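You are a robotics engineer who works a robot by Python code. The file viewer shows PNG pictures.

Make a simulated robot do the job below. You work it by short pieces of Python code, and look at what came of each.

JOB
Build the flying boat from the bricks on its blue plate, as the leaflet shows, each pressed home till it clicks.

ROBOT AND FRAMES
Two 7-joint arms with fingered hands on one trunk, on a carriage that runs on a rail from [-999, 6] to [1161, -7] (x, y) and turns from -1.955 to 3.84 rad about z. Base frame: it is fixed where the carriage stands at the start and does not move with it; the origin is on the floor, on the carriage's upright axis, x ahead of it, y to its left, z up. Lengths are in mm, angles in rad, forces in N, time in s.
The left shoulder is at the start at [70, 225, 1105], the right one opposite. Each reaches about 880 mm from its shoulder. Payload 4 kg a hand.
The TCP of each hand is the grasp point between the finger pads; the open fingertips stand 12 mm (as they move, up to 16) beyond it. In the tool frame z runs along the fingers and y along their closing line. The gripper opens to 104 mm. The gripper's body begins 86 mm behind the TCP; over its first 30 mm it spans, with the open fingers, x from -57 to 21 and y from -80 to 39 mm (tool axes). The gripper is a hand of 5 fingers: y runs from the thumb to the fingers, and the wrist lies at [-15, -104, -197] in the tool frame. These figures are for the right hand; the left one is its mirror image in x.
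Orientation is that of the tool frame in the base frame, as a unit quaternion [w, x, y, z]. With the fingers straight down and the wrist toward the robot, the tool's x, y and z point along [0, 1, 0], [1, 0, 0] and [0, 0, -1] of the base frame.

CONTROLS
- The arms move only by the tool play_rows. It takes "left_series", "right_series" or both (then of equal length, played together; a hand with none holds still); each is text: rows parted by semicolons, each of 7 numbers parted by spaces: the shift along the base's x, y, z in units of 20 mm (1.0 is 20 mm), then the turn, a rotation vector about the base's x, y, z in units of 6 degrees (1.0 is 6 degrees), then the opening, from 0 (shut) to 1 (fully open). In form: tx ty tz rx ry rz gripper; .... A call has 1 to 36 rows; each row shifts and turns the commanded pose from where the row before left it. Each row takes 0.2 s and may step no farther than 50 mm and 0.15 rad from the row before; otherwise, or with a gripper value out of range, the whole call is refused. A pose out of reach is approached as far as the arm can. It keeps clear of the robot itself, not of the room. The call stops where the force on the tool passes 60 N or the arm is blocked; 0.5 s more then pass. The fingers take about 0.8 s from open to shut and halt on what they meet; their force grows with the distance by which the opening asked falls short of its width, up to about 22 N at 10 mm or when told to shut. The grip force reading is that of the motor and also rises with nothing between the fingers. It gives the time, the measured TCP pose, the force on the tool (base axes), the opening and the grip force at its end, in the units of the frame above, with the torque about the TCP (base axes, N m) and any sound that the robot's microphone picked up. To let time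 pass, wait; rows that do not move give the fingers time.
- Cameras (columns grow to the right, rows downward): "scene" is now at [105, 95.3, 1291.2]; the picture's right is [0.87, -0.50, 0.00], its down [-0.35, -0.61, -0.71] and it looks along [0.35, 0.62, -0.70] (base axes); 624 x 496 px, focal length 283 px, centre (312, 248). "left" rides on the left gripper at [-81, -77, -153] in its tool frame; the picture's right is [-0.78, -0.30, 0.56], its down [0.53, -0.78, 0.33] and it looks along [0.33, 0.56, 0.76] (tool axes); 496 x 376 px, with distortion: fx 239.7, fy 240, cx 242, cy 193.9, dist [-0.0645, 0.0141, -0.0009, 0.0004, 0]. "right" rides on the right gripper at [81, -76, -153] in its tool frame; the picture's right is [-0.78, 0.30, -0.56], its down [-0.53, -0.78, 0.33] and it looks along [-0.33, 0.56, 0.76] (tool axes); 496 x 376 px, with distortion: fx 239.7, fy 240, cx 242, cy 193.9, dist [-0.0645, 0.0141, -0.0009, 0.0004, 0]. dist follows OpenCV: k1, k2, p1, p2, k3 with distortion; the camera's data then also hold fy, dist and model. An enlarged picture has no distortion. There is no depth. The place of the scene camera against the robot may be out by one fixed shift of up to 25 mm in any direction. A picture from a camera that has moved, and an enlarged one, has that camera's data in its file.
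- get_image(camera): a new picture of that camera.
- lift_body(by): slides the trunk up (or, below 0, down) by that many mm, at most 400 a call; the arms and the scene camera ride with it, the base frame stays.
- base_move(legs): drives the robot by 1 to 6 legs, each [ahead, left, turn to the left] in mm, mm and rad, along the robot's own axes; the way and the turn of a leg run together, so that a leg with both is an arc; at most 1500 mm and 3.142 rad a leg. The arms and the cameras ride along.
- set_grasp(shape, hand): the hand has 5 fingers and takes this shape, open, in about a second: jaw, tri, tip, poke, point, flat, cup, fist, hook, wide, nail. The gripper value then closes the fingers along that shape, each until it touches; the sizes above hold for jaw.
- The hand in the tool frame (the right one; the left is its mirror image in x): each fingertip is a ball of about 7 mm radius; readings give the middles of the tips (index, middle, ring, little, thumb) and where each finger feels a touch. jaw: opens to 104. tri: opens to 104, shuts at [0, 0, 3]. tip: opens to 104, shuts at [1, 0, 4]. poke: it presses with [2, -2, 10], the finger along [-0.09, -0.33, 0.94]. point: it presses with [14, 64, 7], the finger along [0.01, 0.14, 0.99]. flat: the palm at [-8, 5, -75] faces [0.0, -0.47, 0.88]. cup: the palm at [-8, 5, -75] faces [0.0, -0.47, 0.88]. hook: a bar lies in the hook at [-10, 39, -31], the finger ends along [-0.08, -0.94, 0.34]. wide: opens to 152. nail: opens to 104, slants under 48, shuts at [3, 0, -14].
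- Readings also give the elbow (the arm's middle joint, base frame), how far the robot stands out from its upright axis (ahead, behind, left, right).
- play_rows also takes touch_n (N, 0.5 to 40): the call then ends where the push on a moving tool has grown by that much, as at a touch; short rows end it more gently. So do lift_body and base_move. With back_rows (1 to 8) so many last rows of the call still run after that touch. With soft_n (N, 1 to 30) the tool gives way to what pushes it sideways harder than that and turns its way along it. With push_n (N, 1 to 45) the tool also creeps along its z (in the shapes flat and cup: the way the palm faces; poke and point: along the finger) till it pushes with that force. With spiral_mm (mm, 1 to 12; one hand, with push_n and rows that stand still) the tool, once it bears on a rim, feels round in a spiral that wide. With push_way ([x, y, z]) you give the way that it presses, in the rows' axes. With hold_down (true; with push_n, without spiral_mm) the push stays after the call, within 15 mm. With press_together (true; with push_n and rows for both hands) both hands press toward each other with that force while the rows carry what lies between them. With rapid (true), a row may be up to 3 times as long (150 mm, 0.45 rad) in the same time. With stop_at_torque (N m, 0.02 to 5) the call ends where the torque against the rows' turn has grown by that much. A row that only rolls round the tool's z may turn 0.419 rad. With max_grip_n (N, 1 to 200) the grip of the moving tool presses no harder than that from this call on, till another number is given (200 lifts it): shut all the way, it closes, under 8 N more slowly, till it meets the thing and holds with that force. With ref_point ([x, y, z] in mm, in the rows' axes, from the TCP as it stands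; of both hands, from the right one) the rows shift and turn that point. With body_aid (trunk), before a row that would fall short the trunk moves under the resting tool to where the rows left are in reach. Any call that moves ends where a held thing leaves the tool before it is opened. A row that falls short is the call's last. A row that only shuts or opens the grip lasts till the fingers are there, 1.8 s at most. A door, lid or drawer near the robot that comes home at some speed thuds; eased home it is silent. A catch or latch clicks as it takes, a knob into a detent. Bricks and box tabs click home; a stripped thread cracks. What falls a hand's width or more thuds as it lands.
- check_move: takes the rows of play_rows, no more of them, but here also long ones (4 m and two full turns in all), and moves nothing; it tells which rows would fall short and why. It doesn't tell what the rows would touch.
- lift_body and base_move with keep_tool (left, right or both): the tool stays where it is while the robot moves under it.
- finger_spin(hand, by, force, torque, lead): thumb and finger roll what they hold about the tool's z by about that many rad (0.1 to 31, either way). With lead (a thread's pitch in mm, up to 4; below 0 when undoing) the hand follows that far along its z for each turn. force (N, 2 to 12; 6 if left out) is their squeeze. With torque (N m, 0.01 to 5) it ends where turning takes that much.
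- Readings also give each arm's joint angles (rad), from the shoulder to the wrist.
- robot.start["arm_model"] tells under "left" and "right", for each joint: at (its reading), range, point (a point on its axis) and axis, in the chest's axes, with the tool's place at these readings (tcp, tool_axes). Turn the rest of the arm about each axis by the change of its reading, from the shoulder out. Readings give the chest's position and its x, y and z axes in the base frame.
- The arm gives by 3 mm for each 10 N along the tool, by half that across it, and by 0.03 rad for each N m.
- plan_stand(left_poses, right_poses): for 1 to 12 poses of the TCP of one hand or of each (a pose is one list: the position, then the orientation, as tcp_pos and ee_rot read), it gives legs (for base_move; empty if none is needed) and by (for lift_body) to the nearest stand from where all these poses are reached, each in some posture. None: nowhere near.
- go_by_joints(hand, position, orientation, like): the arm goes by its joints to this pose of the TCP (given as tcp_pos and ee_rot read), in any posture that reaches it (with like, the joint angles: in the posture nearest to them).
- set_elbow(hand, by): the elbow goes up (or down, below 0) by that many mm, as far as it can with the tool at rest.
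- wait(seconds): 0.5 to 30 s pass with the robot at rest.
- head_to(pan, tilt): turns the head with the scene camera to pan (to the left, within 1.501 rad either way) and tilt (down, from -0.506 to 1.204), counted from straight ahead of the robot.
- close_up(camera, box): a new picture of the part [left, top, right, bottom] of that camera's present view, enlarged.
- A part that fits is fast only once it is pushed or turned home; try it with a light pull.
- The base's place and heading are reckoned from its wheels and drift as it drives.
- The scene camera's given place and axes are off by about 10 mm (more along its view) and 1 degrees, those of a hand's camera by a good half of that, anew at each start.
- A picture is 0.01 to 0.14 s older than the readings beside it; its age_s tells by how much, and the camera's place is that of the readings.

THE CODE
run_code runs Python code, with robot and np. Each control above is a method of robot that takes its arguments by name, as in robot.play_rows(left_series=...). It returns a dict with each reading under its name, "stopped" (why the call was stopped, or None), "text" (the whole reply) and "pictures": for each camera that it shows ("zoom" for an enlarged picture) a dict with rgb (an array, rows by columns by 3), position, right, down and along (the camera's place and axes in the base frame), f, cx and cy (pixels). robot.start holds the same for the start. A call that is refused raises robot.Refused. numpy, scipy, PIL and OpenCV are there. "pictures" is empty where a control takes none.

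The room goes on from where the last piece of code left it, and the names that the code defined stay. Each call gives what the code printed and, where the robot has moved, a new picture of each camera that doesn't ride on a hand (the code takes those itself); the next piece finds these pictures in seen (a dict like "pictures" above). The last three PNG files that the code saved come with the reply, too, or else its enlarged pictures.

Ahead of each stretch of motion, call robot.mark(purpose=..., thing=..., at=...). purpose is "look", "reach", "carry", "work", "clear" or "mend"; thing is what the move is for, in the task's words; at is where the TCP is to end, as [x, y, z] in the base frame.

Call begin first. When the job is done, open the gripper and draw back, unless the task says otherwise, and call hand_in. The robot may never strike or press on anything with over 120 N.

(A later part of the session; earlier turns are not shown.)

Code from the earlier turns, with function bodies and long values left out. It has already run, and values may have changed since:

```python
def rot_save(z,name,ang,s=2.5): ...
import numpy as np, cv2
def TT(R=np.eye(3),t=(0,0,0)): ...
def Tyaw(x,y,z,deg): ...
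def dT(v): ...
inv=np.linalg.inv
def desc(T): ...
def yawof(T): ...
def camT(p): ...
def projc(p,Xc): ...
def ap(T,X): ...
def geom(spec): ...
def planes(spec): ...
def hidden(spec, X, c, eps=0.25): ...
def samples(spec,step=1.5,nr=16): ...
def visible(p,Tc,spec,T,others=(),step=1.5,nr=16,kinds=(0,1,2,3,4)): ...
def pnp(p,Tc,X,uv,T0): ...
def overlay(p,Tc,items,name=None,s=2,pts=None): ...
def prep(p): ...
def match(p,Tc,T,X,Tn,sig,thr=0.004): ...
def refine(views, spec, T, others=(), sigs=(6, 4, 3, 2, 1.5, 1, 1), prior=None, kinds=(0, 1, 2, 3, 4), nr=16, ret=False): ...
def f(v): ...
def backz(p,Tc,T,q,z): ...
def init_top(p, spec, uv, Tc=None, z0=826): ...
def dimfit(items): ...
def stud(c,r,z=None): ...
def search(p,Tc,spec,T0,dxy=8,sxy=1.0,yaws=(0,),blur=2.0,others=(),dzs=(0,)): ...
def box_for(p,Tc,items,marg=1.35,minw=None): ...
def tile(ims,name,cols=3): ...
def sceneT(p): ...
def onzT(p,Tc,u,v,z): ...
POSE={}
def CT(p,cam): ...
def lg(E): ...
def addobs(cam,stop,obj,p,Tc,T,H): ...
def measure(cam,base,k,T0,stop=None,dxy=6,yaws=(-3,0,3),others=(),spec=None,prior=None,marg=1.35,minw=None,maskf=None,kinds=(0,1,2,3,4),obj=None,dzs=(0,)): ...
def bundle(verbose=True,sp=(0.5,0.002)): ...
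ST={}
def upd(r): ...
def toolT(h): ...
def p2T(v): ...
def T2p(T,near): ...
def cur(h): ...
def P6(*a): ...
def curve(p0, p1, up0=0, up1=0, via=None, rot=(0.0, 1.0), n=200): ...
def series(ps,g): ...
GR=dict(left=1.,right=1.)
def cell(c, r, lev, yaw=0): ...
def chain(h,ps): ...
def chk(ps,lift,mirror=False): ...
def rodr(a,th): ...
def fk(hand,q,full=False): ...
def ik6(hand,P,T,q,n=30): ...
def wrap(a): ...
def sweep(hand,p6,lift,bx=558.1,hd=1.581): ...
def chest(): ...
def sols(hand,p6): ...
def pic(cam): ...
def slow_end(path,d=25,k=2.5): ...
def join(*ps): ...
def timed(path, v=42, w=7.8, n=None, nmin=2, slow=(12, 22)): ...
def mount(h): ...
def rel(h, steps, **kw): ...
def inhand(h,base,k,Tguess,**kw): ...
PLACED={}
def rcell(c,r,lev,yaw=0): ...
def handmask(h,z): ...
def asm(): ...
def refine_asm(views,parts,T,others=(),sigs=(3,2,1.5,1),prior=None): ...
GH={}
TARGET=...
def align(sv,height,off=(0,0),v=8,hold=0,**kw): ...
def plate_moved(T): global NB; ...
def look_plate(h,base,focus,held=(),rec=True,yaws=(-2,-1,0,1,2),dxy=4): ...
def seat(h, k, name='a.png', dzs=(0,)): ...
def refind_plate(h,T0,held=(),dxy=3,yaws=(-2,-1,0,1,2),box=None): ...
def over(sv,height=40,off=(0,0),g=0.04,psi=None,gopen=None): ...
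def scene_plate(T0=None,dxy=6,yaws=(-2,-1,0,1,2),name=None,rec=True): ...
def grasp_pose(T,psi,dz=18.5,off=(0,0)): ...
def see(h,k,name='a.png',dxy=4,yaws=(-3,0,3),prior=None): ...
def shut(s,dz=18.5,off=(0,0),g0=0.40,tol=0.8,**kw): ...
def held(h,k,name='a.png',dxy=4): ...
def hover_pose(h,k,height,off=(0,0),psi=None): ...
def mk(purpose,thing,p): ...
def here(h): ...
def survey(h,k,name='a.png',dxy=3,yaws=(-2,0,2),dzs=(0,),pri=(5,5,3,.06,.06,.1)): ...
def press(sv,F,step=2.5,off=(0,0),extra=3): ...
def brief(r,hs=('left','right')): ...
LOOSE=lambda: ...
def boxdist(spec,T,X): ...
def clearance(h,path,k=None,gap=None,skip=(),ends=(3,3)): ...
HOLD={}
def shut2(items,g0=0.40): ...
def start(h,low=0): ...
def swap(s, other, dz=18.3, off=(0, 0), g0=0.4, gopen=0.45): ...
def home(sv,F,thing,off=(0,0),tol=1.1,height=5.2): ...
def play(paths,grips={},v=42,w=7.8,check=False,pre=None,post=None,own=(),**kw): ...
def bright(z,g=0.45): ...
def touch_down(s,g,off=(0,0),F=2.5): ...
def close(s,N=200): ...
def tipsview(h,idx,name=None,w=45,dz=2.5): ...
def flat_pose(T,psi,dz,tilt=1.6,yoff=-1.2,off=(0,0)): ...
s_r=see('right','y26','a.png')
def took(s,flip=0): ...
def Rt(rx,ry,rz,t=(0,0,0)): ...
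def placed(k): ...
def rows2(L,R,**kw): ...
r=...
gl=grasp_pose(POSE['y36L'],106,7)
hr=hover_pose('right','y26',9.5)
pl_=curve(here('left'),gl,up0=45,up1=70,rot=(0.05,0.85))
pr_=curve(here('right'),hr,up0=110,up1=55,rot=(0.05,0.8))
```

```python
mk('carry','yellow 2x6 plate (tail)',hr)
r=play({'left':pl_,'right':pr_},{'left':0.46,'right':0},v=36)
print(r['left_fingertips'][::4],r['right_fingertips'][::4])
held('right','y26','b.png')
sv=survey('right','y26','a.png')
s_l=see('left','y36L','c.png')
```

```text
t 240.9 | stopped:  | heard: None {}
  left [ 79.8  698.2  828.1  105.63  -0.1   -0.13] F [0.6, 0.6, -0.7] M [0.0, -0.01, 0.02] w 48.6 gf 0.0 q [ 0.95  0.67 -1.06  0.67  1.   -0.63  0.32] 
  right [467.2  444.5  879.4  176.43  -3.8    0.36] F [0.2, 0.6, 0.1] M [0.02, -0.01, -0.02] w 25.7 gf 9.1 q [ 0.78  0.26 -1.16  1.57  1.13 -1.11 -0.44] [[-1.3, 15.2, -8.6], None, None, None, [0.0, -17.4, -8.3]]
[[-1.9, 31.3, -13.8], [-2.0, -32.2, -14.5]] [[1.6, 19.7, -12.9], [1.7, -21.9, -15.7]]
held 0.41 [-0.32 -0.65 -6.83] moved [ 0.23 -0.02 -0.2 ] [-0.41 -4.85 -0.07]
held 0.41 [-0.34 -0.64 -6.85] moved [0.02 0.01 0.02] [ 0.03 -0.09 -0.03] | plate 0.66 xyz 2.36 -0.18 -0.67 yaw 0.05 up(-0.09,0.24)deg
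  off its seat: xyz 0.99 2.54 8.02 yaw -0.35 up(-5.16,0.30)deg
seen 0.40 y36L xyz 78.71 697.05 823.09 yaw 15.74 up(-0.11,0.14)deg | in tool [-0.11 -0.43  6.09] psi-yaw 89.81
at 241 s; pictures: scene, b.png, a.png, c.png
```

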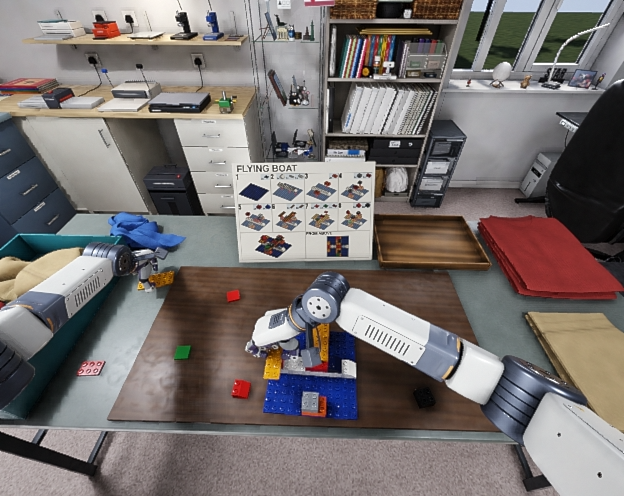

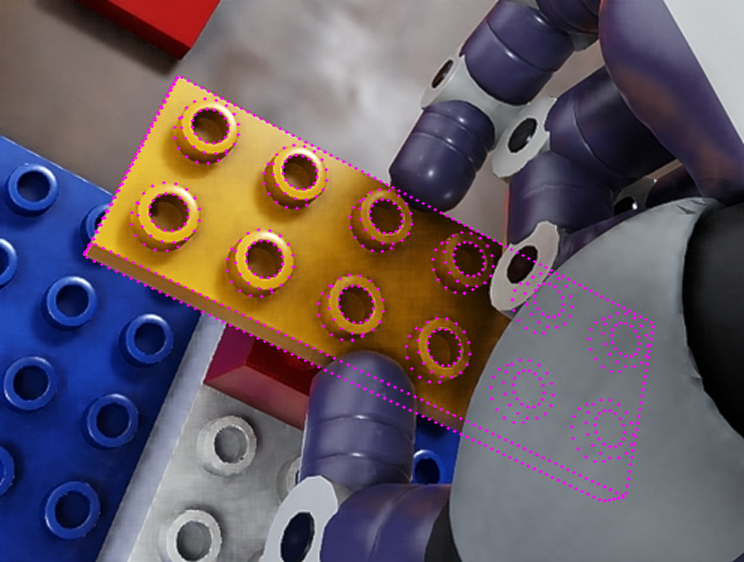

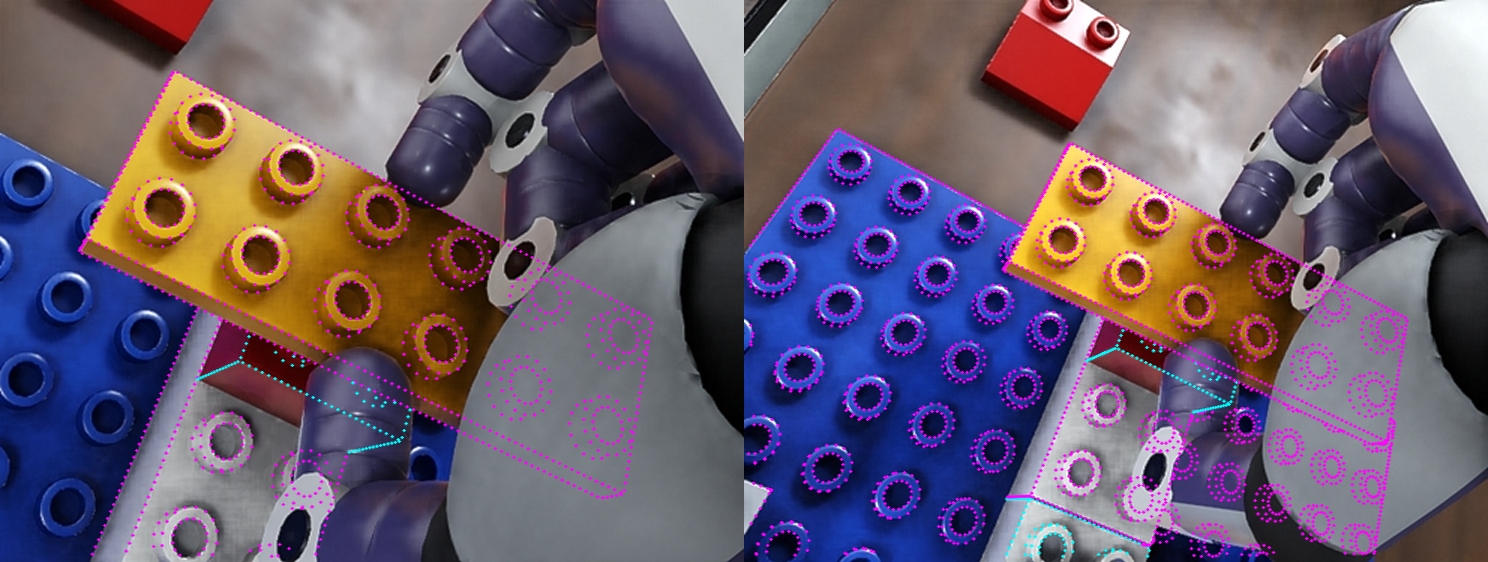

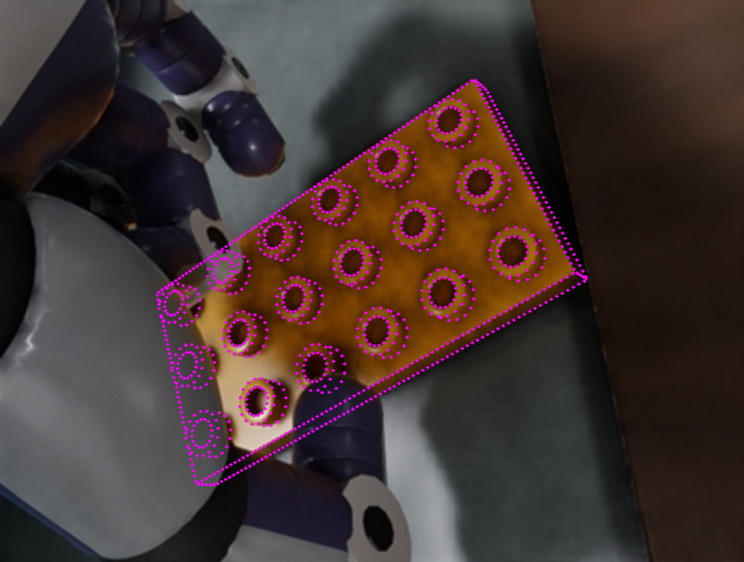

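```python
for k_,v_ in sv.items():
    print(k_, desc(v_) if isinstance(v_,np.ndarray) and v_.shape==(4,4) else (v_ if np.size(v_)<10 else type(v_)))
import dis
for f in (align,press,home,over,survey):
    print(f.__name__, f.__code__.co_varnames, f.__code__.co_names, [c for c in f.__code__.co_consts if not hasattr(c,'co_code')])
```

```text
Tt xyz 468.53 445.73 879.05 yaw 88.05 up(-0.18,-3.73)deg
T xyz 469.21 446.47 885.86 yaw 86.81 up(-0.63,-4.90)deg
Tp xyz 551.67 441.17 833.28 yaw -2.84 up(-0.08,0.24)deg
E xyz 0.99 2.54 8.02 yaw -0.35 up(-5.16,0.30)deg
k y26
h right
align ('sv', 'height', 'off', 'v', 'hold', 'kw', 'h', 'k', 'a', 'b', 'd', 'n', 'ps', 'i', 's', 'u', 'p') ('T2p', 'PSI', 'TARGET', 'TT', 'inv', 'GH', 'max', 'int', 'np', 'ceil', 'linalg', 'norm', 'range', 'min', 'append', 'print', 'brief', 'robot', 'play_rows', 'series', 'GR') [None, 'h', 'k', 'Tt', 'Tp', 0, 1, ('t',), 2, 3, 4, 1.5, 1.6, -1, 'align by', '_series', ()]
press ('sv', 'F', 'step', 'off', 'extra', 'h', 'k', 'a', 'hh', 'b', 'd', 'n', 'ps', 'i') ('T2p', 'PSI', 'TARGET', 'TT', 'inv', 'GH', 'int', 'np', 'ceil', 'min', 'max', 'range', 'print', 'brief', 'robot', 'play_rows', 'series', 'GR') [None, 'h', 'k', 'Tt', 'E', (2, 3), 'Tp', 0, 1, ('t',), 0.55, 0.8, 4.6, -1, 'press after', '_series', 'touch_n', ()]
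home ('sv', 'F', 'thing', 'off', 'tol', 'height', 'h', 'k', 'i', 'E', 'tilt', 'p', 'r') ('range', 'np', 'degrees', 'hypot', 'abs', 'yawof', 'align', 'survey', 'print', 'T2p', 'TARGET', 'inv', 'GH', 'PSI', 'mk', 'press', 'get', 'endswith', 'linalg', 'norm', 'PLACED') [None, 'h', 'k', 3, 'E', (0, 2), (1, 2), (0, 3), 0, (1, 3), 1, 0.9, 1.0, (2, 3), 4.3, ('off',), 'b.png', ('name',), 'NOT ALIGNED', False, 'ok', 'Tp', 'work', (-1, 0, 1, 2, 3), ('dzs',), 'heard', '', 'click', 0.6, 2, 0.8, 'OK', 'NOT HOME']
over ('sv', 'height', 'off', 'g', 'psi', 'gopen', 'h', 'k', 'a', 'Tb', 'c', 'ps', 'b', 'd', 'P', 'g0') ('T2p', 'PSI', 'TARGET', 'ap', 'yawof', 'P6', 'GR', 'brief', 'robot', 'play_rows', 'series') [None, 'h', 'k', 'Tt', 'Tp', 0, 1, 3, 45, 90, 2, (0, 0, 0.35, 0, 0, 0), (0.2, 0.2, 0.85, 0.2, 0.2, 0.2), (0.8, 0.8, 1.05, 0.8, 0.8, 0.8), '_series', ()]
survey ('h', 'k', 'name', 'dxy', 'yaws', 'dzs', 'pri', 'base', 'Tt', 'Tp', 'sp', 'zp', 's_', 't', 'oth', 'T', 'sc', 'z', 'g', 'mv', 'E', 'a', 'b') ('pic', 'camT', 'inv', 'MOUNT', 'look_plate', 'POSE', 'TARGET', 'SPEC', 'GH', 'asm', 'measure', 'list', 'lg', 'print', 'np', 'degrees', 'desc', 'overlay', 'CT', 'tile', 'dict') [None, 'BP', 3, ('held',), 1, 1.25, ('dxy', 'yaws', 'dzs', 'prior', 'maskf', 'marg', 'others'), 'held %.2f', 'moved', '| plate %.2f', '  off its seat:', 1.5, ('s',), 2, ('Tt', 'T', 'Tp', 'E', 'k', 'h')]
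at 241 s; pictures: none, as the robot has not moved
```

```python
def nd(sv,height,off=(0,0)):
    Ts=sv['Tp']@TARGET[sv['k']]
    g=(Ts@np.array([off[0],off[1],height,1]))[:3]
    d=g-sv['T'][:3,3]
    return d,-yawof(sv['E'])
def toward(s,want,dyaw=True):
    g=inv(s['Tt'])@s['T']
    d=s['Tt'][:3,:2]@(g[:2,3]-np.array(want))
    dy=((yawof(s['T'])-yawof(s['Tt']))+45)%90-45
    return d,dy
d,dy=nd(sv,5.8); e,ey=toward(s_l,(2.0,-0.2))
print(d,dy,e,ey)
W=[(0.6,0.3),(0.4,0.4),(0,0.3)]
robot.mark(purpose='carry',thing='yellow 2x6 plate (tail)',at=[469,444,877])
r=rows2([(e[0]*a,e[1]*a,-8*b,0,0,ey*a,0.46) for a,b in W],[(d[0]*a,d[1]*a,d[2]*b,0,0,dy*a,0) for a,b in W])
sv=survey('right','y26','a.png')
s_l=see('left','y36L','c.png')
```

```text
[ 2.49 -1.13 -2.21] 0.35460408055944825 [2.1  0.34 0.01] -17.065607723504826
Traceback (most recent call last):
  File "code127", line 16, in <module>
    r=rows2([(e[0]*a,e[1]*a,-8*b,0,0,ey*a,0.46) for a,b in W],[(d[0]*a,d[1]*a,d[2]*b,0,0,dy*a,0) for a,b in W])
  File "code123", line 12, in rows2
    r=robot.play_rows(left_series=f(L),right_series=f(R),**kw); upd(r); GR['left']=L[-1][-1]; GR['right']=R[-1][-1]; brief(r); return r
Refused: row 1 steps farther than a row can; nothing moved
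at 241 s; pictures: scene
```

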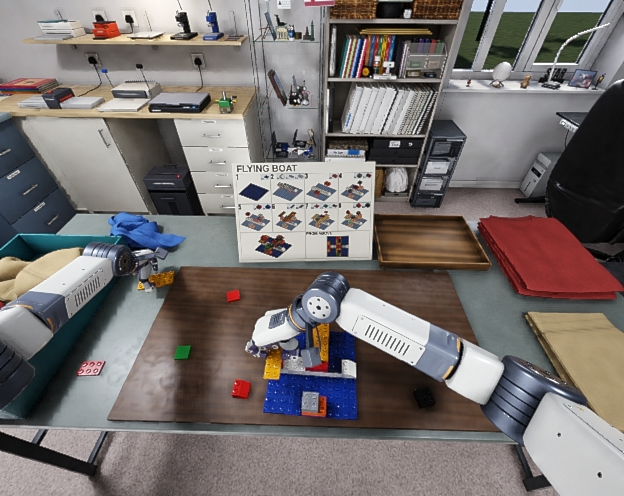

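```python
def hd(T): return np.degrees(np.arctan2(T[1,0],T[0,0]))
def toward(s,want):
    g=inv(s['Tt'])@s['T']
    d=s['Tt'][:3,:2]@(g[:2,3]-np.array(want))
    dy=((hd(s['T'])-hd(s['Tt']))+45)%90-45
    return d,dy
d,dy=nd(sv,5.8); e,ey=toward(s_l,(2.0,-0.2))
print(d,dy,e,ey)
assert abs(ey)<2 and abs(dy)<2
r=rows2([(e[0]*a,e[1]*a,-8*b,0,0,ey*a,0.46) for a,b in W],[(d[0]*a,d[1]*a,d[2]*b,0,0,dy*a,0) for a,b in W])
sv=survey('right','y26','a.png')
s_l=see('left','y36L','c.png')
```

```text
[ 2.49 -1.13 -2.21] 0.35460408055944825 [2.1  0.34 0.01] 0.18725286073970437
t 241.9 | stopped:  | heard: None {}
  left [ 81.5  700.5  820.   105.98   0.02  -0.11] F [0.4, -0.2, 1.2] M [-0.05, 0.0, -0.01] w 48.6 gf 0.0 q [ 0.95  0.64 -1.06  0.62  1.   -0.61  0.31] 
  right [471.1  445.6  876.8  177.    -3.81   0.18] F [-0.4, 0.1, 0.5] M [-0.02, 0.0, -0.01] w 25.7 gf 9.4 q [ 0.78  0.27 -1.16  1.56  1.14 -1.11 -0.46] [[-0.9, 14.9, -8.4], None, None, None, [-1.0, -16.9, -8.1]]
held 0.41 [-0.37 -0.64 -6.76] moved [ 0.01  0.   -0.1 ] [-0.03 -0.4   0.02] | plate 0.65 xyz 2.13 -0.53 -0.25 yaw 0.08 up(-0.05,0.18)deg
  off its seat: xyz 1.02 -0.94 5.42 yaw 0.11 up(-5.57,0.33)deg
seen 0.38 y36L xyz 80.17 697.64 822.09 yaw 15.78 up(-0.07,0.08)deg | in tool [ 1.55 -1.22 -2.05] psi-yaw 90.26
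at 242 s; pictures: scene, a.png, c.png
```

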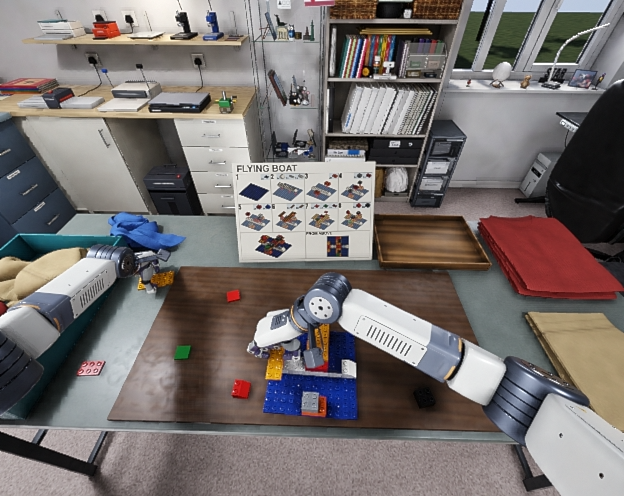

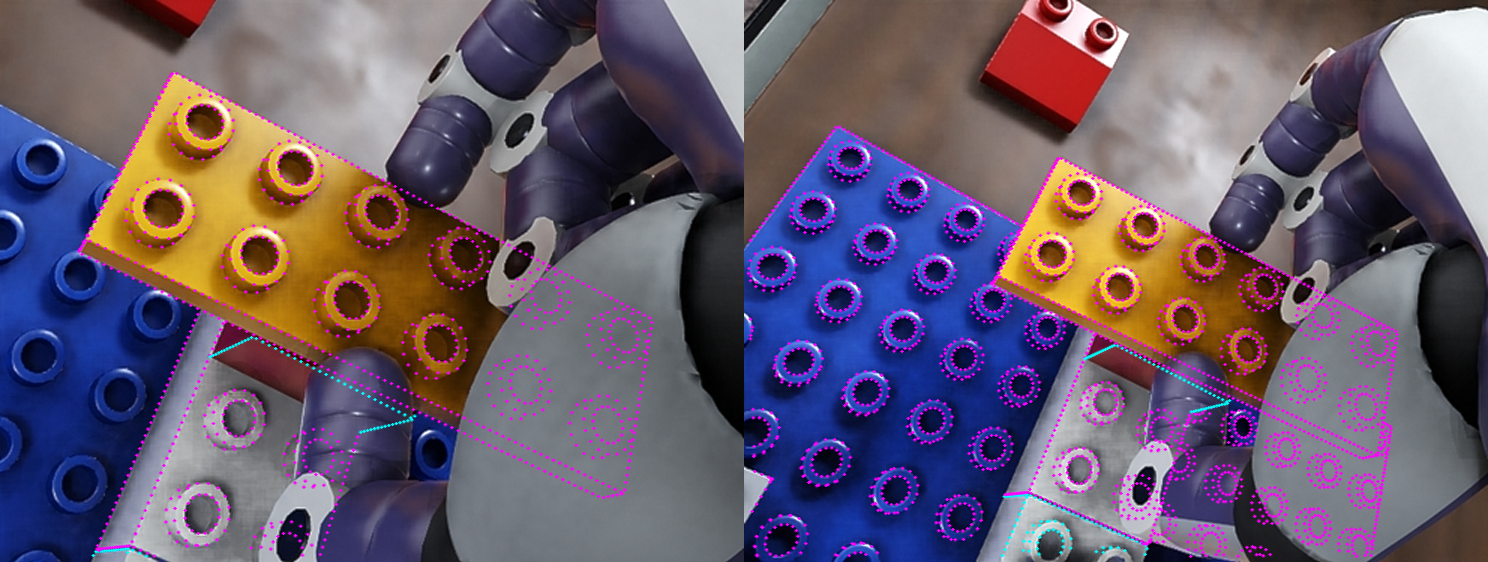

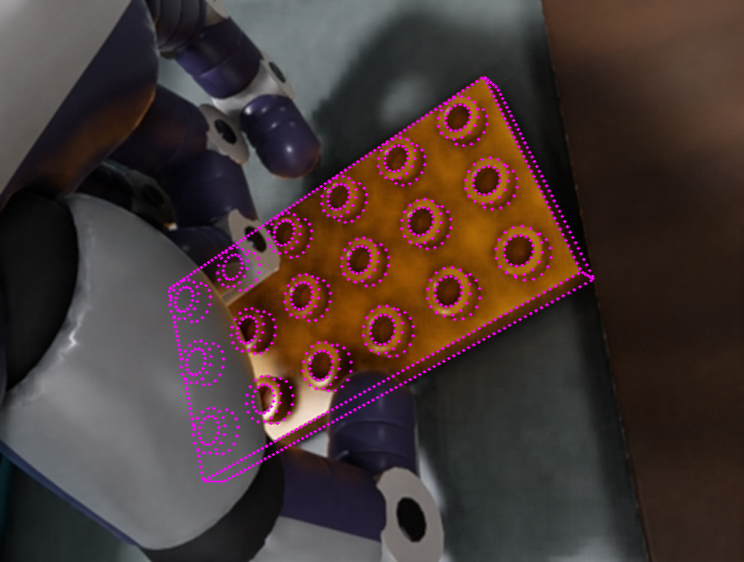

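```python
def nset(sv,F=5,off=(0,0),thing='',n=5):
    h=sv['h']; hh=sv['E'][2,3]
    d,dy=nd(sv,hh,off)
    dz=min(0,4.9-hh)
    rows=[(d[0]*.7,d[1]*.7,dz*.3,0,0,dy*.7,0),(d[0]*.3,d[1]*.3,dz*.7,0,0,dy*.3,0)]+[(0,0,-1.3,0)]*n
    print('nset',d,dy)
    return rel(h,rows,touch_n=F)
robot.mark(purpose='work',thing='yellow 2x6 plate (tail)',at=[470,444,871])
r=nset(sv)
sv=survey('right','y26','a.png',pri=(5,5,3,0.15,0.15,0.1))
```

```text
nset [-0.99 -0.97  0.  ] -0.1146641479694175
t 243.8 | stopped: stopped in row 7 (right hand): the force on the tool changed by as much as was asked; the  | heard: None {}
  right [468.5  443.3  874.7  177.    -3.81   0.18] F [-0.7, 0.4, 1.3] M [0.01, 0.03, 0.01] w 25.8 gf 9.6 q [ 0.77  0.27 -1.16  1.56  1.14 -1.11 -0.46] [[-1.3, 14.6, -8.0], None, None, None, [-1.5, -16.8, -9.6]]
held 0.41 [-0.22 -0.56 -6.79] moved [-0.14  0.08  0.05] [ 0.14  4.77 -0.09] | plate 0.64 xyz 1.21 -0.27 -0.44 yaw 0.14 up(-0.03,0.18)deg
  off its seat: xyz 0.07 0.06 3.24 yaw -0.05 up(-0.81,0.14)deg
at 244 s; pictures: scene, a.png
```

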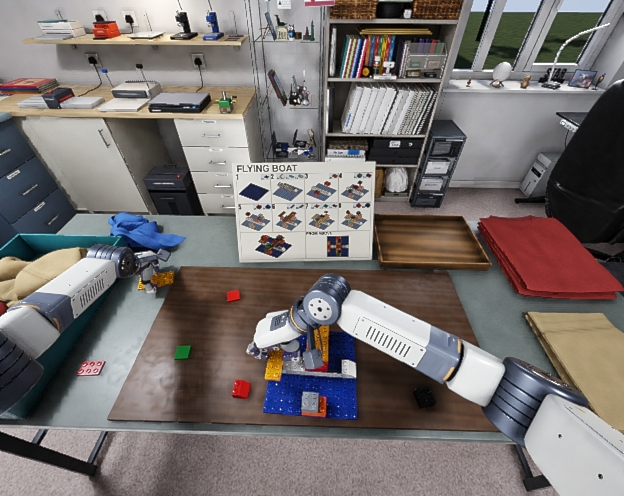

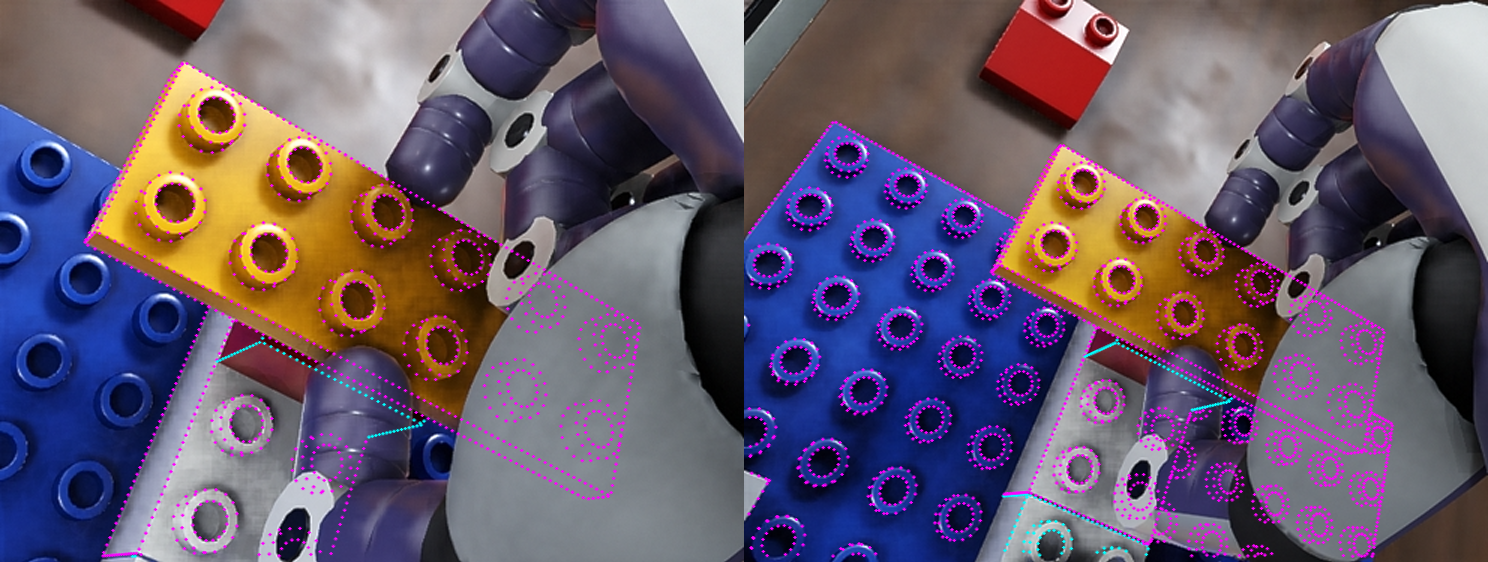

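```python
def npress(h,F,n=7):
    return rel(h,[(0,0,-0.6,0),(0,0,-0.9,0)]+[(0,0,-2.0,0)]*n,touch_n=F,max_grip_n=22)
r=npress('right',16)
print(r['right_fingertips'][::4])
sv=survey('right','y26','a.png',dzs=(0,-2))
```

```text
t 246.1 | stopped: stopped in row 9 (right hand): the force on the tool changed by as much as was asked; the  | heard: click {}
  right [469.3  444.   871.3  176.43  -3.56   0.44] F [0.1, 0.9, 1.2] M [-0.05, -0.01, 0.02] w 24.7 gf 22.1 q [ 0.77  0.27 -1.16  1.56  1.13 -1.09 -0.46] [[2.0, 14.7, -7.4], None, None, None, [-1.4, -16.8, -8.4]]
[[4.3, 18.8, -13.5], [1.6, -22.7, -14.3]]
held 0.41 [ 0.25 -0.74 -6.85] moved [-0.46 -0.18  0.1 ] [0.13 0.8  0.67] | plate 0.65 xyz 0.76 0.58 -0.82 yaw -0.02 up(-0.09,0.12)deg
  off its seat: xyz 0.19 0.16 -0.13 yaw 0.35 up(-0.21,-0.22)deg
at 246 s; pictures: scene, a.png
```

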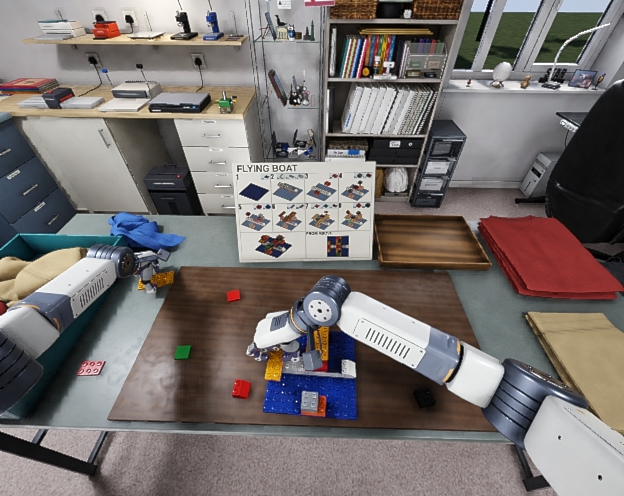

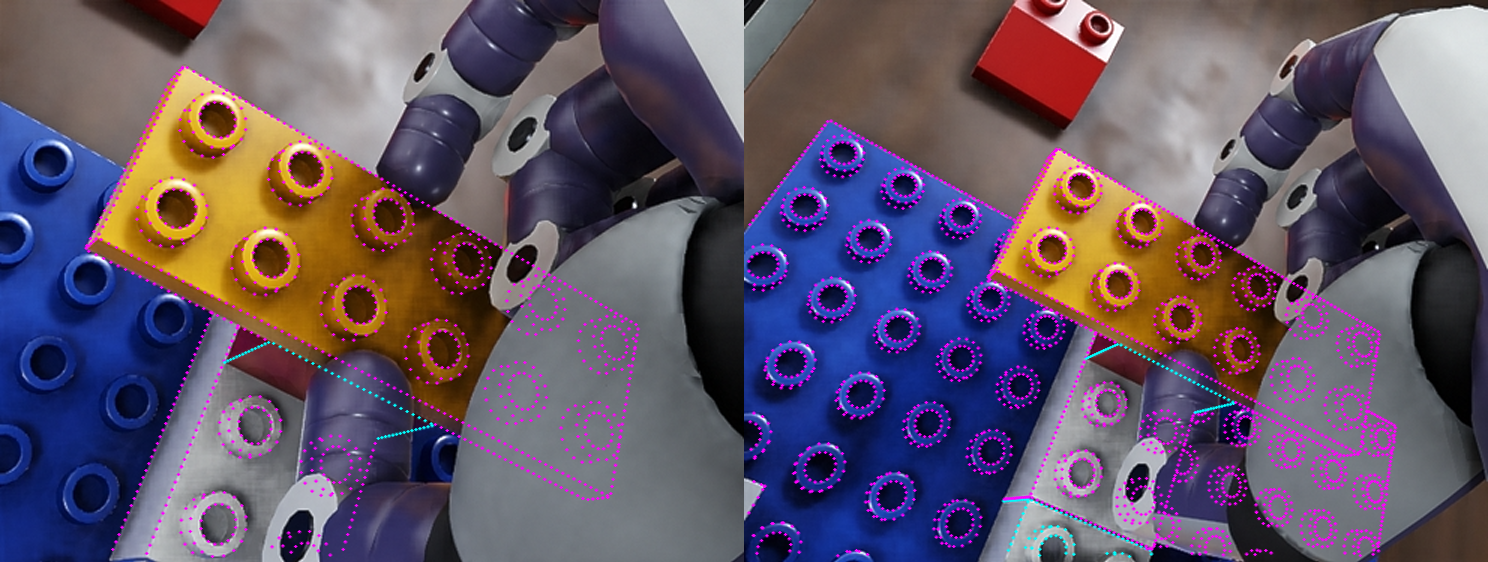

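```python
placed('y26'); HOLD['right']=None
e,ey=toward(s_l,(2.0,-0.2)); gz=(inv(s_l['Tt'])@s_l['T'])[2,3]; dz=-5.7-gz
print(e,ey,dz); assert abs(ey)<2
robot.mark(purpose='clear',thing='yellow 2x6 plate (tail)',at=[469,444,890])
r=rows2([(e[0]*.6,e[1]*.6,dz*.3,0,0,ey,0.46),(e[0]*.4,e[1]*.4,dz*.4,0.46),(0,0,dz*.3,0.46),(0,0,0,0.46)],
        [(0,0,0.3,0.39),(0,0,0,0.39),(0,0,6,0.39),(0,0,13,0.39)])
ss=seat('right','y26','a.png')
s_l=see('left','y36L','c.png')
print(r['left_fingertips'][::4])
```

```text
[ 0.71 -0.86  0.  ] -0.2572676384307897 -3.647468338294698
t 247.3 | stopped:  | heard: None {}
  left [ 82.6  698.9  816.5  106.1    0.02  -0.11] F [-0.7, 0.2, 0.7] M [0.0, -0.02, -0.01] w 48.6 gf 0.0 q [ 0.94  0.64 -1.06  0.62  1.   -0.61  0.31] 
  right [468.5  443.   889.1  176.84  -3.73   0.1 ] F [-0.2, 0.7, -0.4] M [0.02, -0.02, 0.02] w 41.6 gf 0.0 q [ 0.79  0.27 -1.15  1.59  1.14 -1.13 -0.43] 
piece 0.45 plate 0.65 xyz 0.79 0.16 -0.04 yaw -0.10 up(0.14,0.16)deg
  off its seat: xyz 0.16 0.13 -0.07 yaw 0.15 up(-0.33,-0.06)deg
  tool over seat [-1.55  1.68 11.48]
seen 0.36 y36L xyz 78.88 698.86 822.22 yaw 15.71 up(-0.09,0.03)deg | in tool [ 1.85 -0.1  -5.86] psi-yaw 90.32
[[-1.9, 31.3, -13.8], [-2.0, -32.2, -14.5]]
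at 247 s; pictures: scene, a.png, c.png
```

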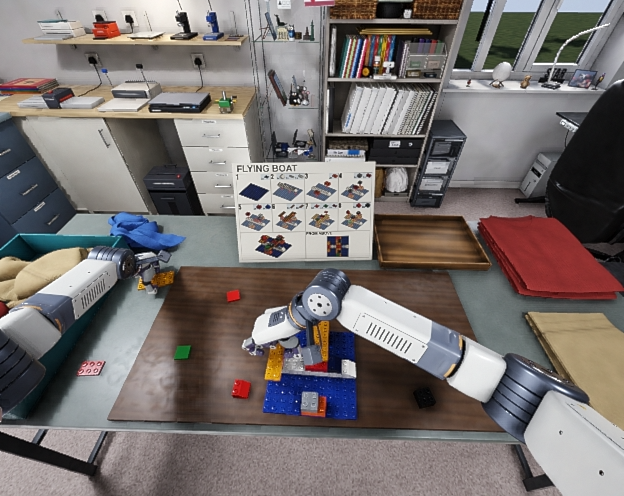

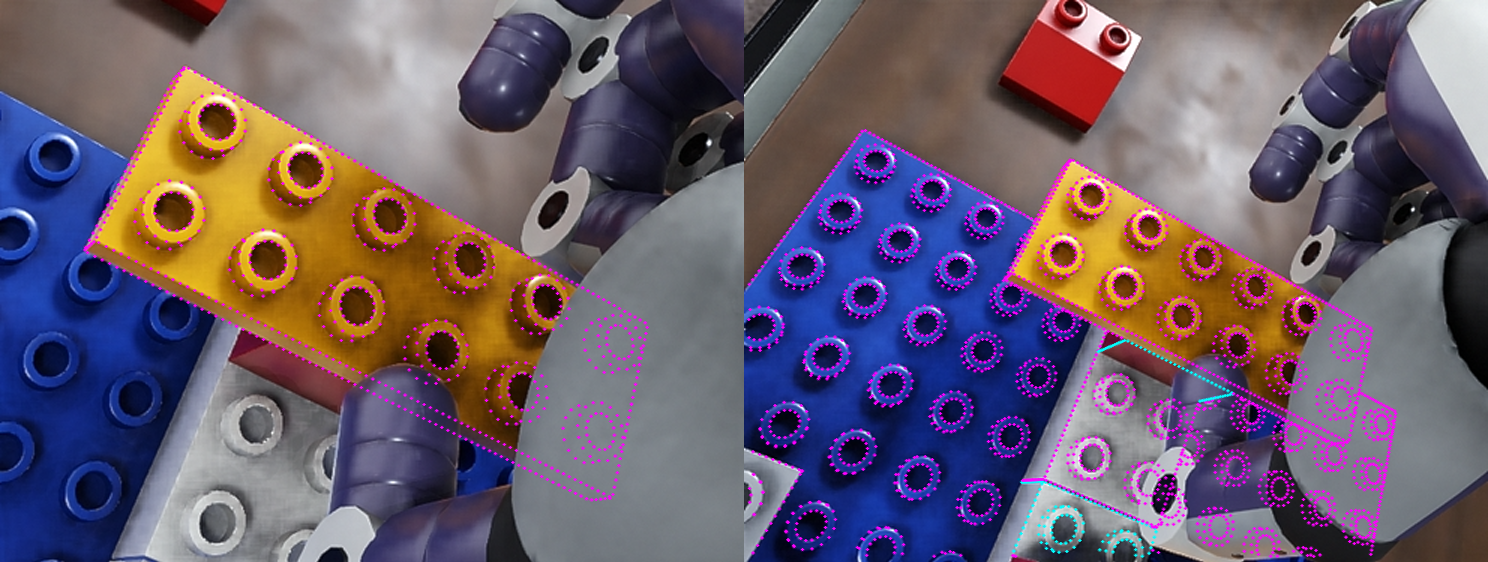

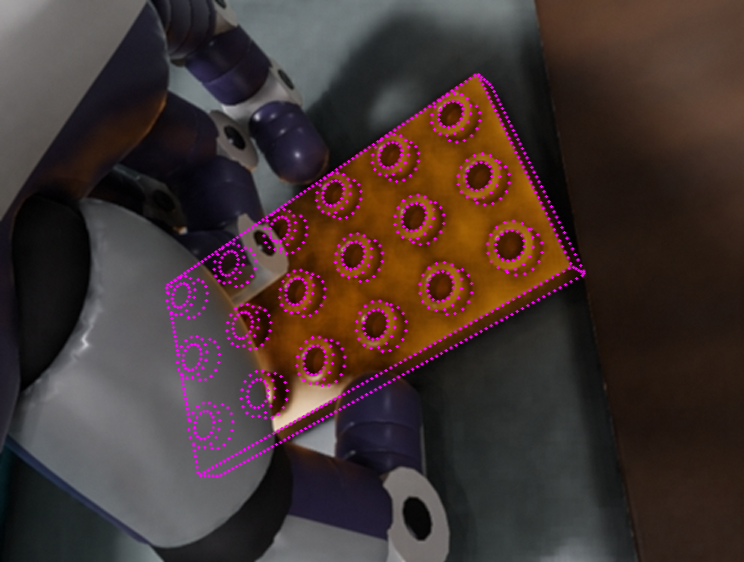

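```python
robot.mark(purpose='reach',thing='yellow 3x6 plate (near wing)',at=[82,699,816])
r=rel('left',[(0,0,0,0)],max_grip_n=7)
print(r['left_fingertips'][::4])
took(s_l,0); held('left','y36L'); print(GH['left'])
print(hover_pose('left','y36L',10))
```

```text
t 248.5 | stopped:  | heard: None {}
  left [ 82.2  698.5  817.2  106.1    0.02  -0.11] F [-0.2, 1.0, 1.0] M [0.03, -0.01, -0.02] w 42.2 gf 7.0 q [ 0.94  0.64 -1.06  0.62  1.   -0.61  0.31] [[1.9, 24.3, -8.2], None, None, None, [0.6, -24.2, -7.4]]
[[-1.0, 27.5, -13.8], [-1.9, -29.3, -15.0]]
held 0.37 [ 1.89 -0.29 -5.31] moved [-0.04 -0.19 -0.55] [-0.14  0.01  0.22]
[[-1.   -0.   -0.    1.89]
 [-0.    1.    0.   -0.29]
 [ 0.    0.   -1.   -5.31]
 [ 0.    0.    0.    1.  ]]
[554.69 395.05 883.34 177.21   0.19   0.13]
at 248 s; pictures: scene, a.png
```

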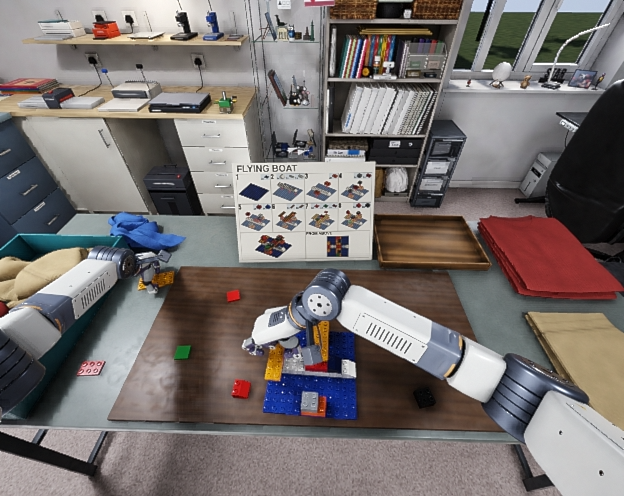

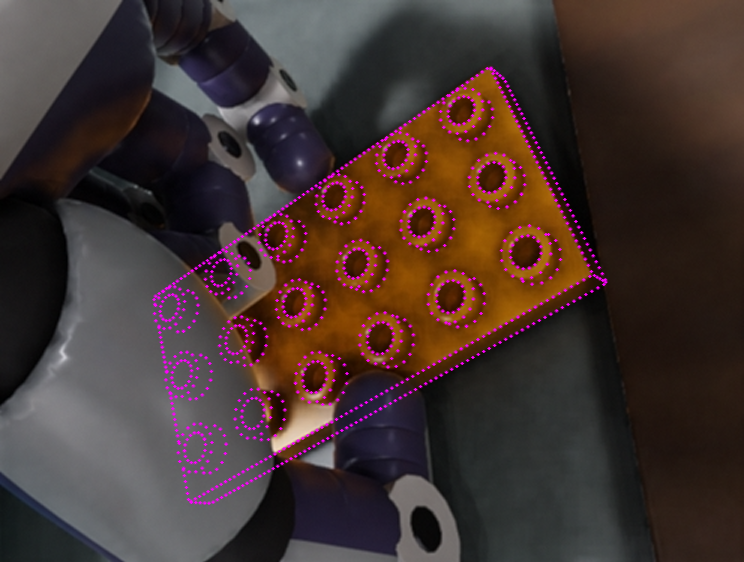

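```python
GH['left']=GH['left']@Tyaw(0,0,0,180)
gr=grasp_pose(POSE['blkA'],103,48)
pr_=curve(here('right'),gr,up0=60,up1=45,rot=(0.15,0.95))
a=here('left'); b=a.copy(); b[2]+=30
pl_=np.array([a+(b-a)*t for t in np.linspace(0,1,50)])
print(np.round(pr_[::25],1)); print(clearance('right',pr_,None,56))
robot.mark(purpose='carry',thing='yellow 3x6 plate (near wing)',at=[555,395,883])
r=play({'left':pl_,'right':pr_},{'left':0,'right':0.39},v=40)
print(r['left_fingertips'][::4])
held('left','y36L'); print(GH['left'])
```

```text
[[468.6 444.2 890.2 176.7  -3.6   0.3]
 [482.4 441.5 909.  176.7  -3.6   0.3]
 [518.6 434.5 920.6 173.4  -3.5   0.3]
 [569.7 424.6 925.9 162.3  -2.9   0.2]
 [628.2 413.3 925.4 146.4  -2.1   0.2]
 [686.5 401.9 920.  129.2  -1.3   0.1]
 [737.2 392.1 910.3 114.1  -0.5   0. ]
 [772.6 385.2 897.2 104.6  -0.1   0. ]]
['y26 11.0 (tip at 25 of 347)']
t 251.9 | stopped:  | heard: None {}
  left [ 81.5  698.8  847.9  106.1    0.02  -0.11] F [-1.0, 0.1, -0.5] M [-0.02, 0.01, 0.02] w 41.8 gf 7.2 q [ 0.96  0.7  -1.05  0.75  0.96 -0.68  0.39] [[2.1, 23.5, -8.4], None, None, None, [2.0, -24.1, -7.1]]
  right [785.6  381.5  881.9  103.21  -0.6    0.16] F [-0.2, 0.3, -0.1] M [-0.01, -0.01, 0.01] w 41.5 gf 0.0 q [ 0.06  1.11 -0.72  2.32  0.3  -1.04  0.92] 
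[[-1.9, 27.9, -13.6], [-1.7, -28.2, -14.2]]
held 0.37 [ 2.31 -0.48 -5.1 ] moved [ 0.41  0.2  -0.22] [ 0.29 -4.9  -0.27]
[[ 1.    0.01 -0.09  2.31]
 [ 0.01 -1.    0.01 -0.48]
 [-0.09 -0.01 -1.   -5.1 ]
 [ 0.    0.    0.    1.  ]]
at 252 s; pictures: scene, a.png
```

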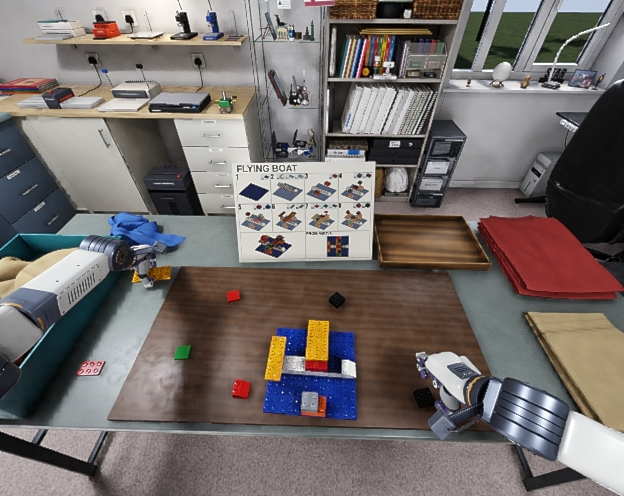

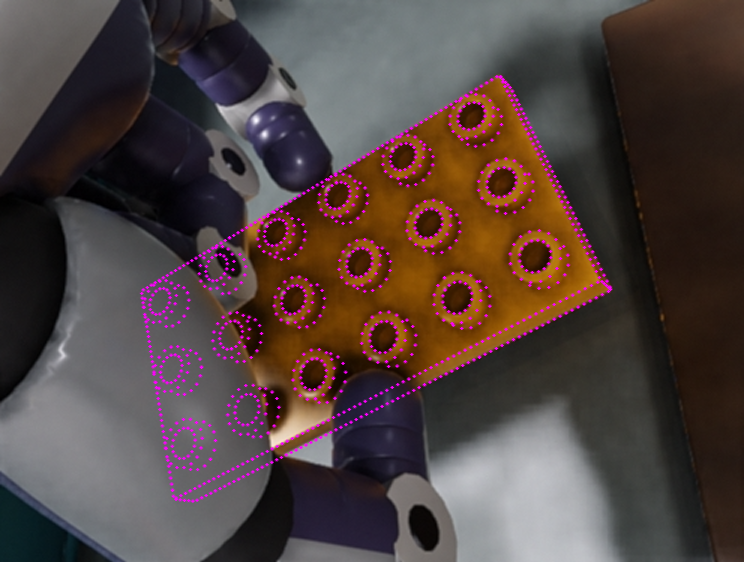

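```python
hp=hover_pose('left','y36L',15,off=(-2,0))
pa=curve(here('left'),hp,up0=95,up1=70,rot=(0.03,0.8))
print(hp); print(np.round(pa[::25],1)); print(clearance('left',pa,'y36L',56))
c=play({'left':pa},{'left':0},v=36,check=True); print(c)
assert 'every row is in reach' in str(c) or c is None
mk('carry','yellow 3x6 plate (near wing)',hp)
r=play({'left':pa},{'left':0},v=36)
print(r['left_fingertips'][::4])
held('left','y36L','b.png'); held('left','y36L','b.png')
sv=survey('left','y36L','a.png')
```

```text
[555.19 388.36 888.77  -2.52  -5.09  -0.18]
[[ 81.7 698.4 847.  106.    0.   -0.1]
 [102.2 684.9 879.1 101.4  -0.2  -0.1]
 [156.3 649.5 903.6  84.3  -1.   -0.1]
 [232.7 599.5 920.6  59.8  -2.2  -0.2]
 [320.2 542.2 929.9  33.6  -3.4  -0.2]
 [407.4 485.1 931.3  11.3  -4.4  -0.2]
 [483.2 435.5 924.8  -1.4  -5.   -0.2]
 [536.2 400.8 910.3  -2.5  -5.1  -0.2]]
['gyR 8.1 (tip at 598 of 602)', 'y36M 10.1 (part at 598 of 602)']
22 rows: every row is in reach
t 256.7 | stopped:  | heard: None {}
  left [555.2  388.5  887.2   -2.51  -5.43  -0.12] F [-0.5, 0.3, -0.7] M [0.04, 0.02, -0.02] w 41.6 gf 4.9 q [ 0.85  0.57 -1.3   1.84  1.35 -1.03 -0.51] [[-0.6, 23.8, -8.4], None, None, None, [2.1, -23.9, -6.8]]
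[[-1.5, 27.8, -14.3], [-0.6, -28.7, -14.2]]
held 0.38 [ 3.12 -0.24 -5.19] moved [ 0.82 -0.24  0.02] [-1.39 -4.89 -0.67]
held 0.38 [ 3.09 -0.25 -5.27] moved [-0.02  0.01  0.08] [ 0.02 -0.08  0.04]
held 0.38 [ 3.11 -0.24 -5.21] moved [ 0.   -0.01 -0.06] [ 0.02  0.05 -0.02] | plate 0.53 xyz -1.35 -0.58 0.53 yaw -0.01 up(0.45,0.17)deg
  off its seat: xyz -1.65 -0.85 13.79 yaw -0.51 up(-4.72,1.71)deg
at 257 s; pictures: scene, b.png, a.png
```

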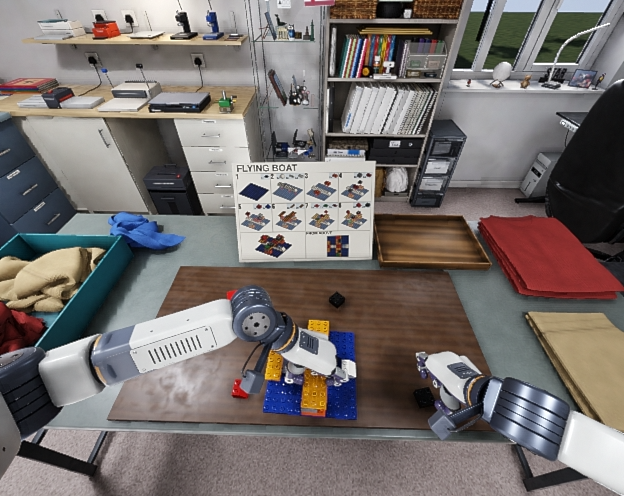

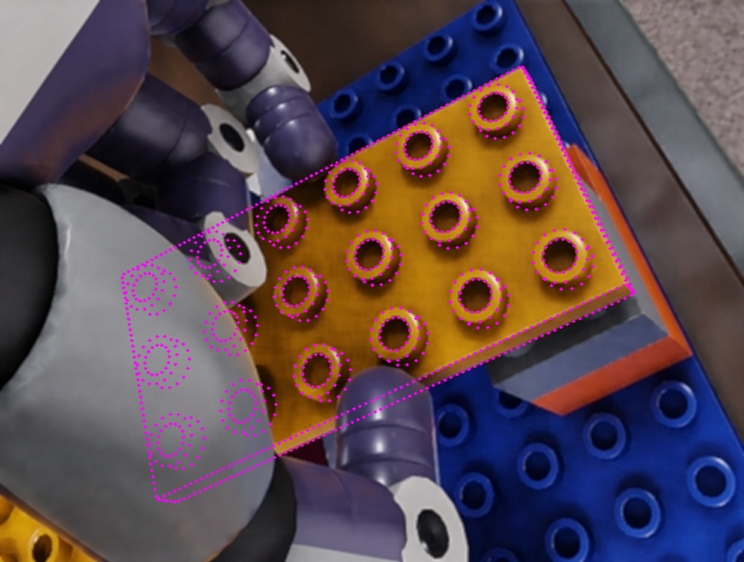

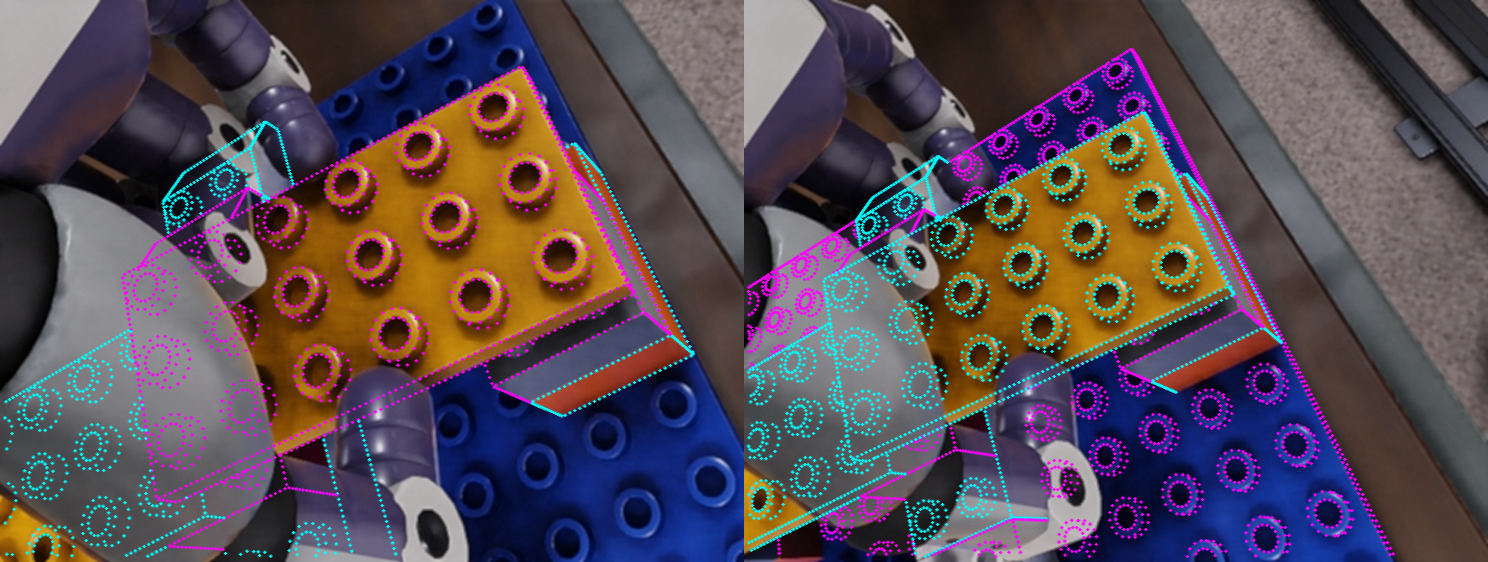

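```python
r=align(sv,5.6,off=(-1.3,0))
print(ST['left_fingertips'][::4])
sv=survey('left','y36L','a.png')
```

```text
align by [-1.02 -0.01 -7.88  0.64 -4.65  1.85]
t 257.5 | stopped:  | heard: None {}
  left [554.   387.3  880.7   -2.36  -9.7    1.66] F [-0.6, 0.2, 0.2] M [0.01, 0.01, 0.01] w 41.6 gf 5.1 q [ 0.86  0.54 -1.31  1.77  1.41 -1.08 -0.53] [[0.2, 23.5, -7.5], None, None, None, [1.9, -23.5, -6.6]]
[[-1.5, 27.8, -14.3], [-0.6, -28.7, -14.2]]
held 0.38 [ 3.   -0.3  -5.26] moved [-0.09  0.06  0.07] [0.04 0.02 0.19] | plate 0.52 xyz -1.35 0.30 2.03 yaw -0.07 up(0.41,0.25)deg
  off its seat: xyz -1.52 0.06 5.89 yaw -0.27 up(-0.43,0.03)deg
at 257 s; pictures: scene, a.png
```

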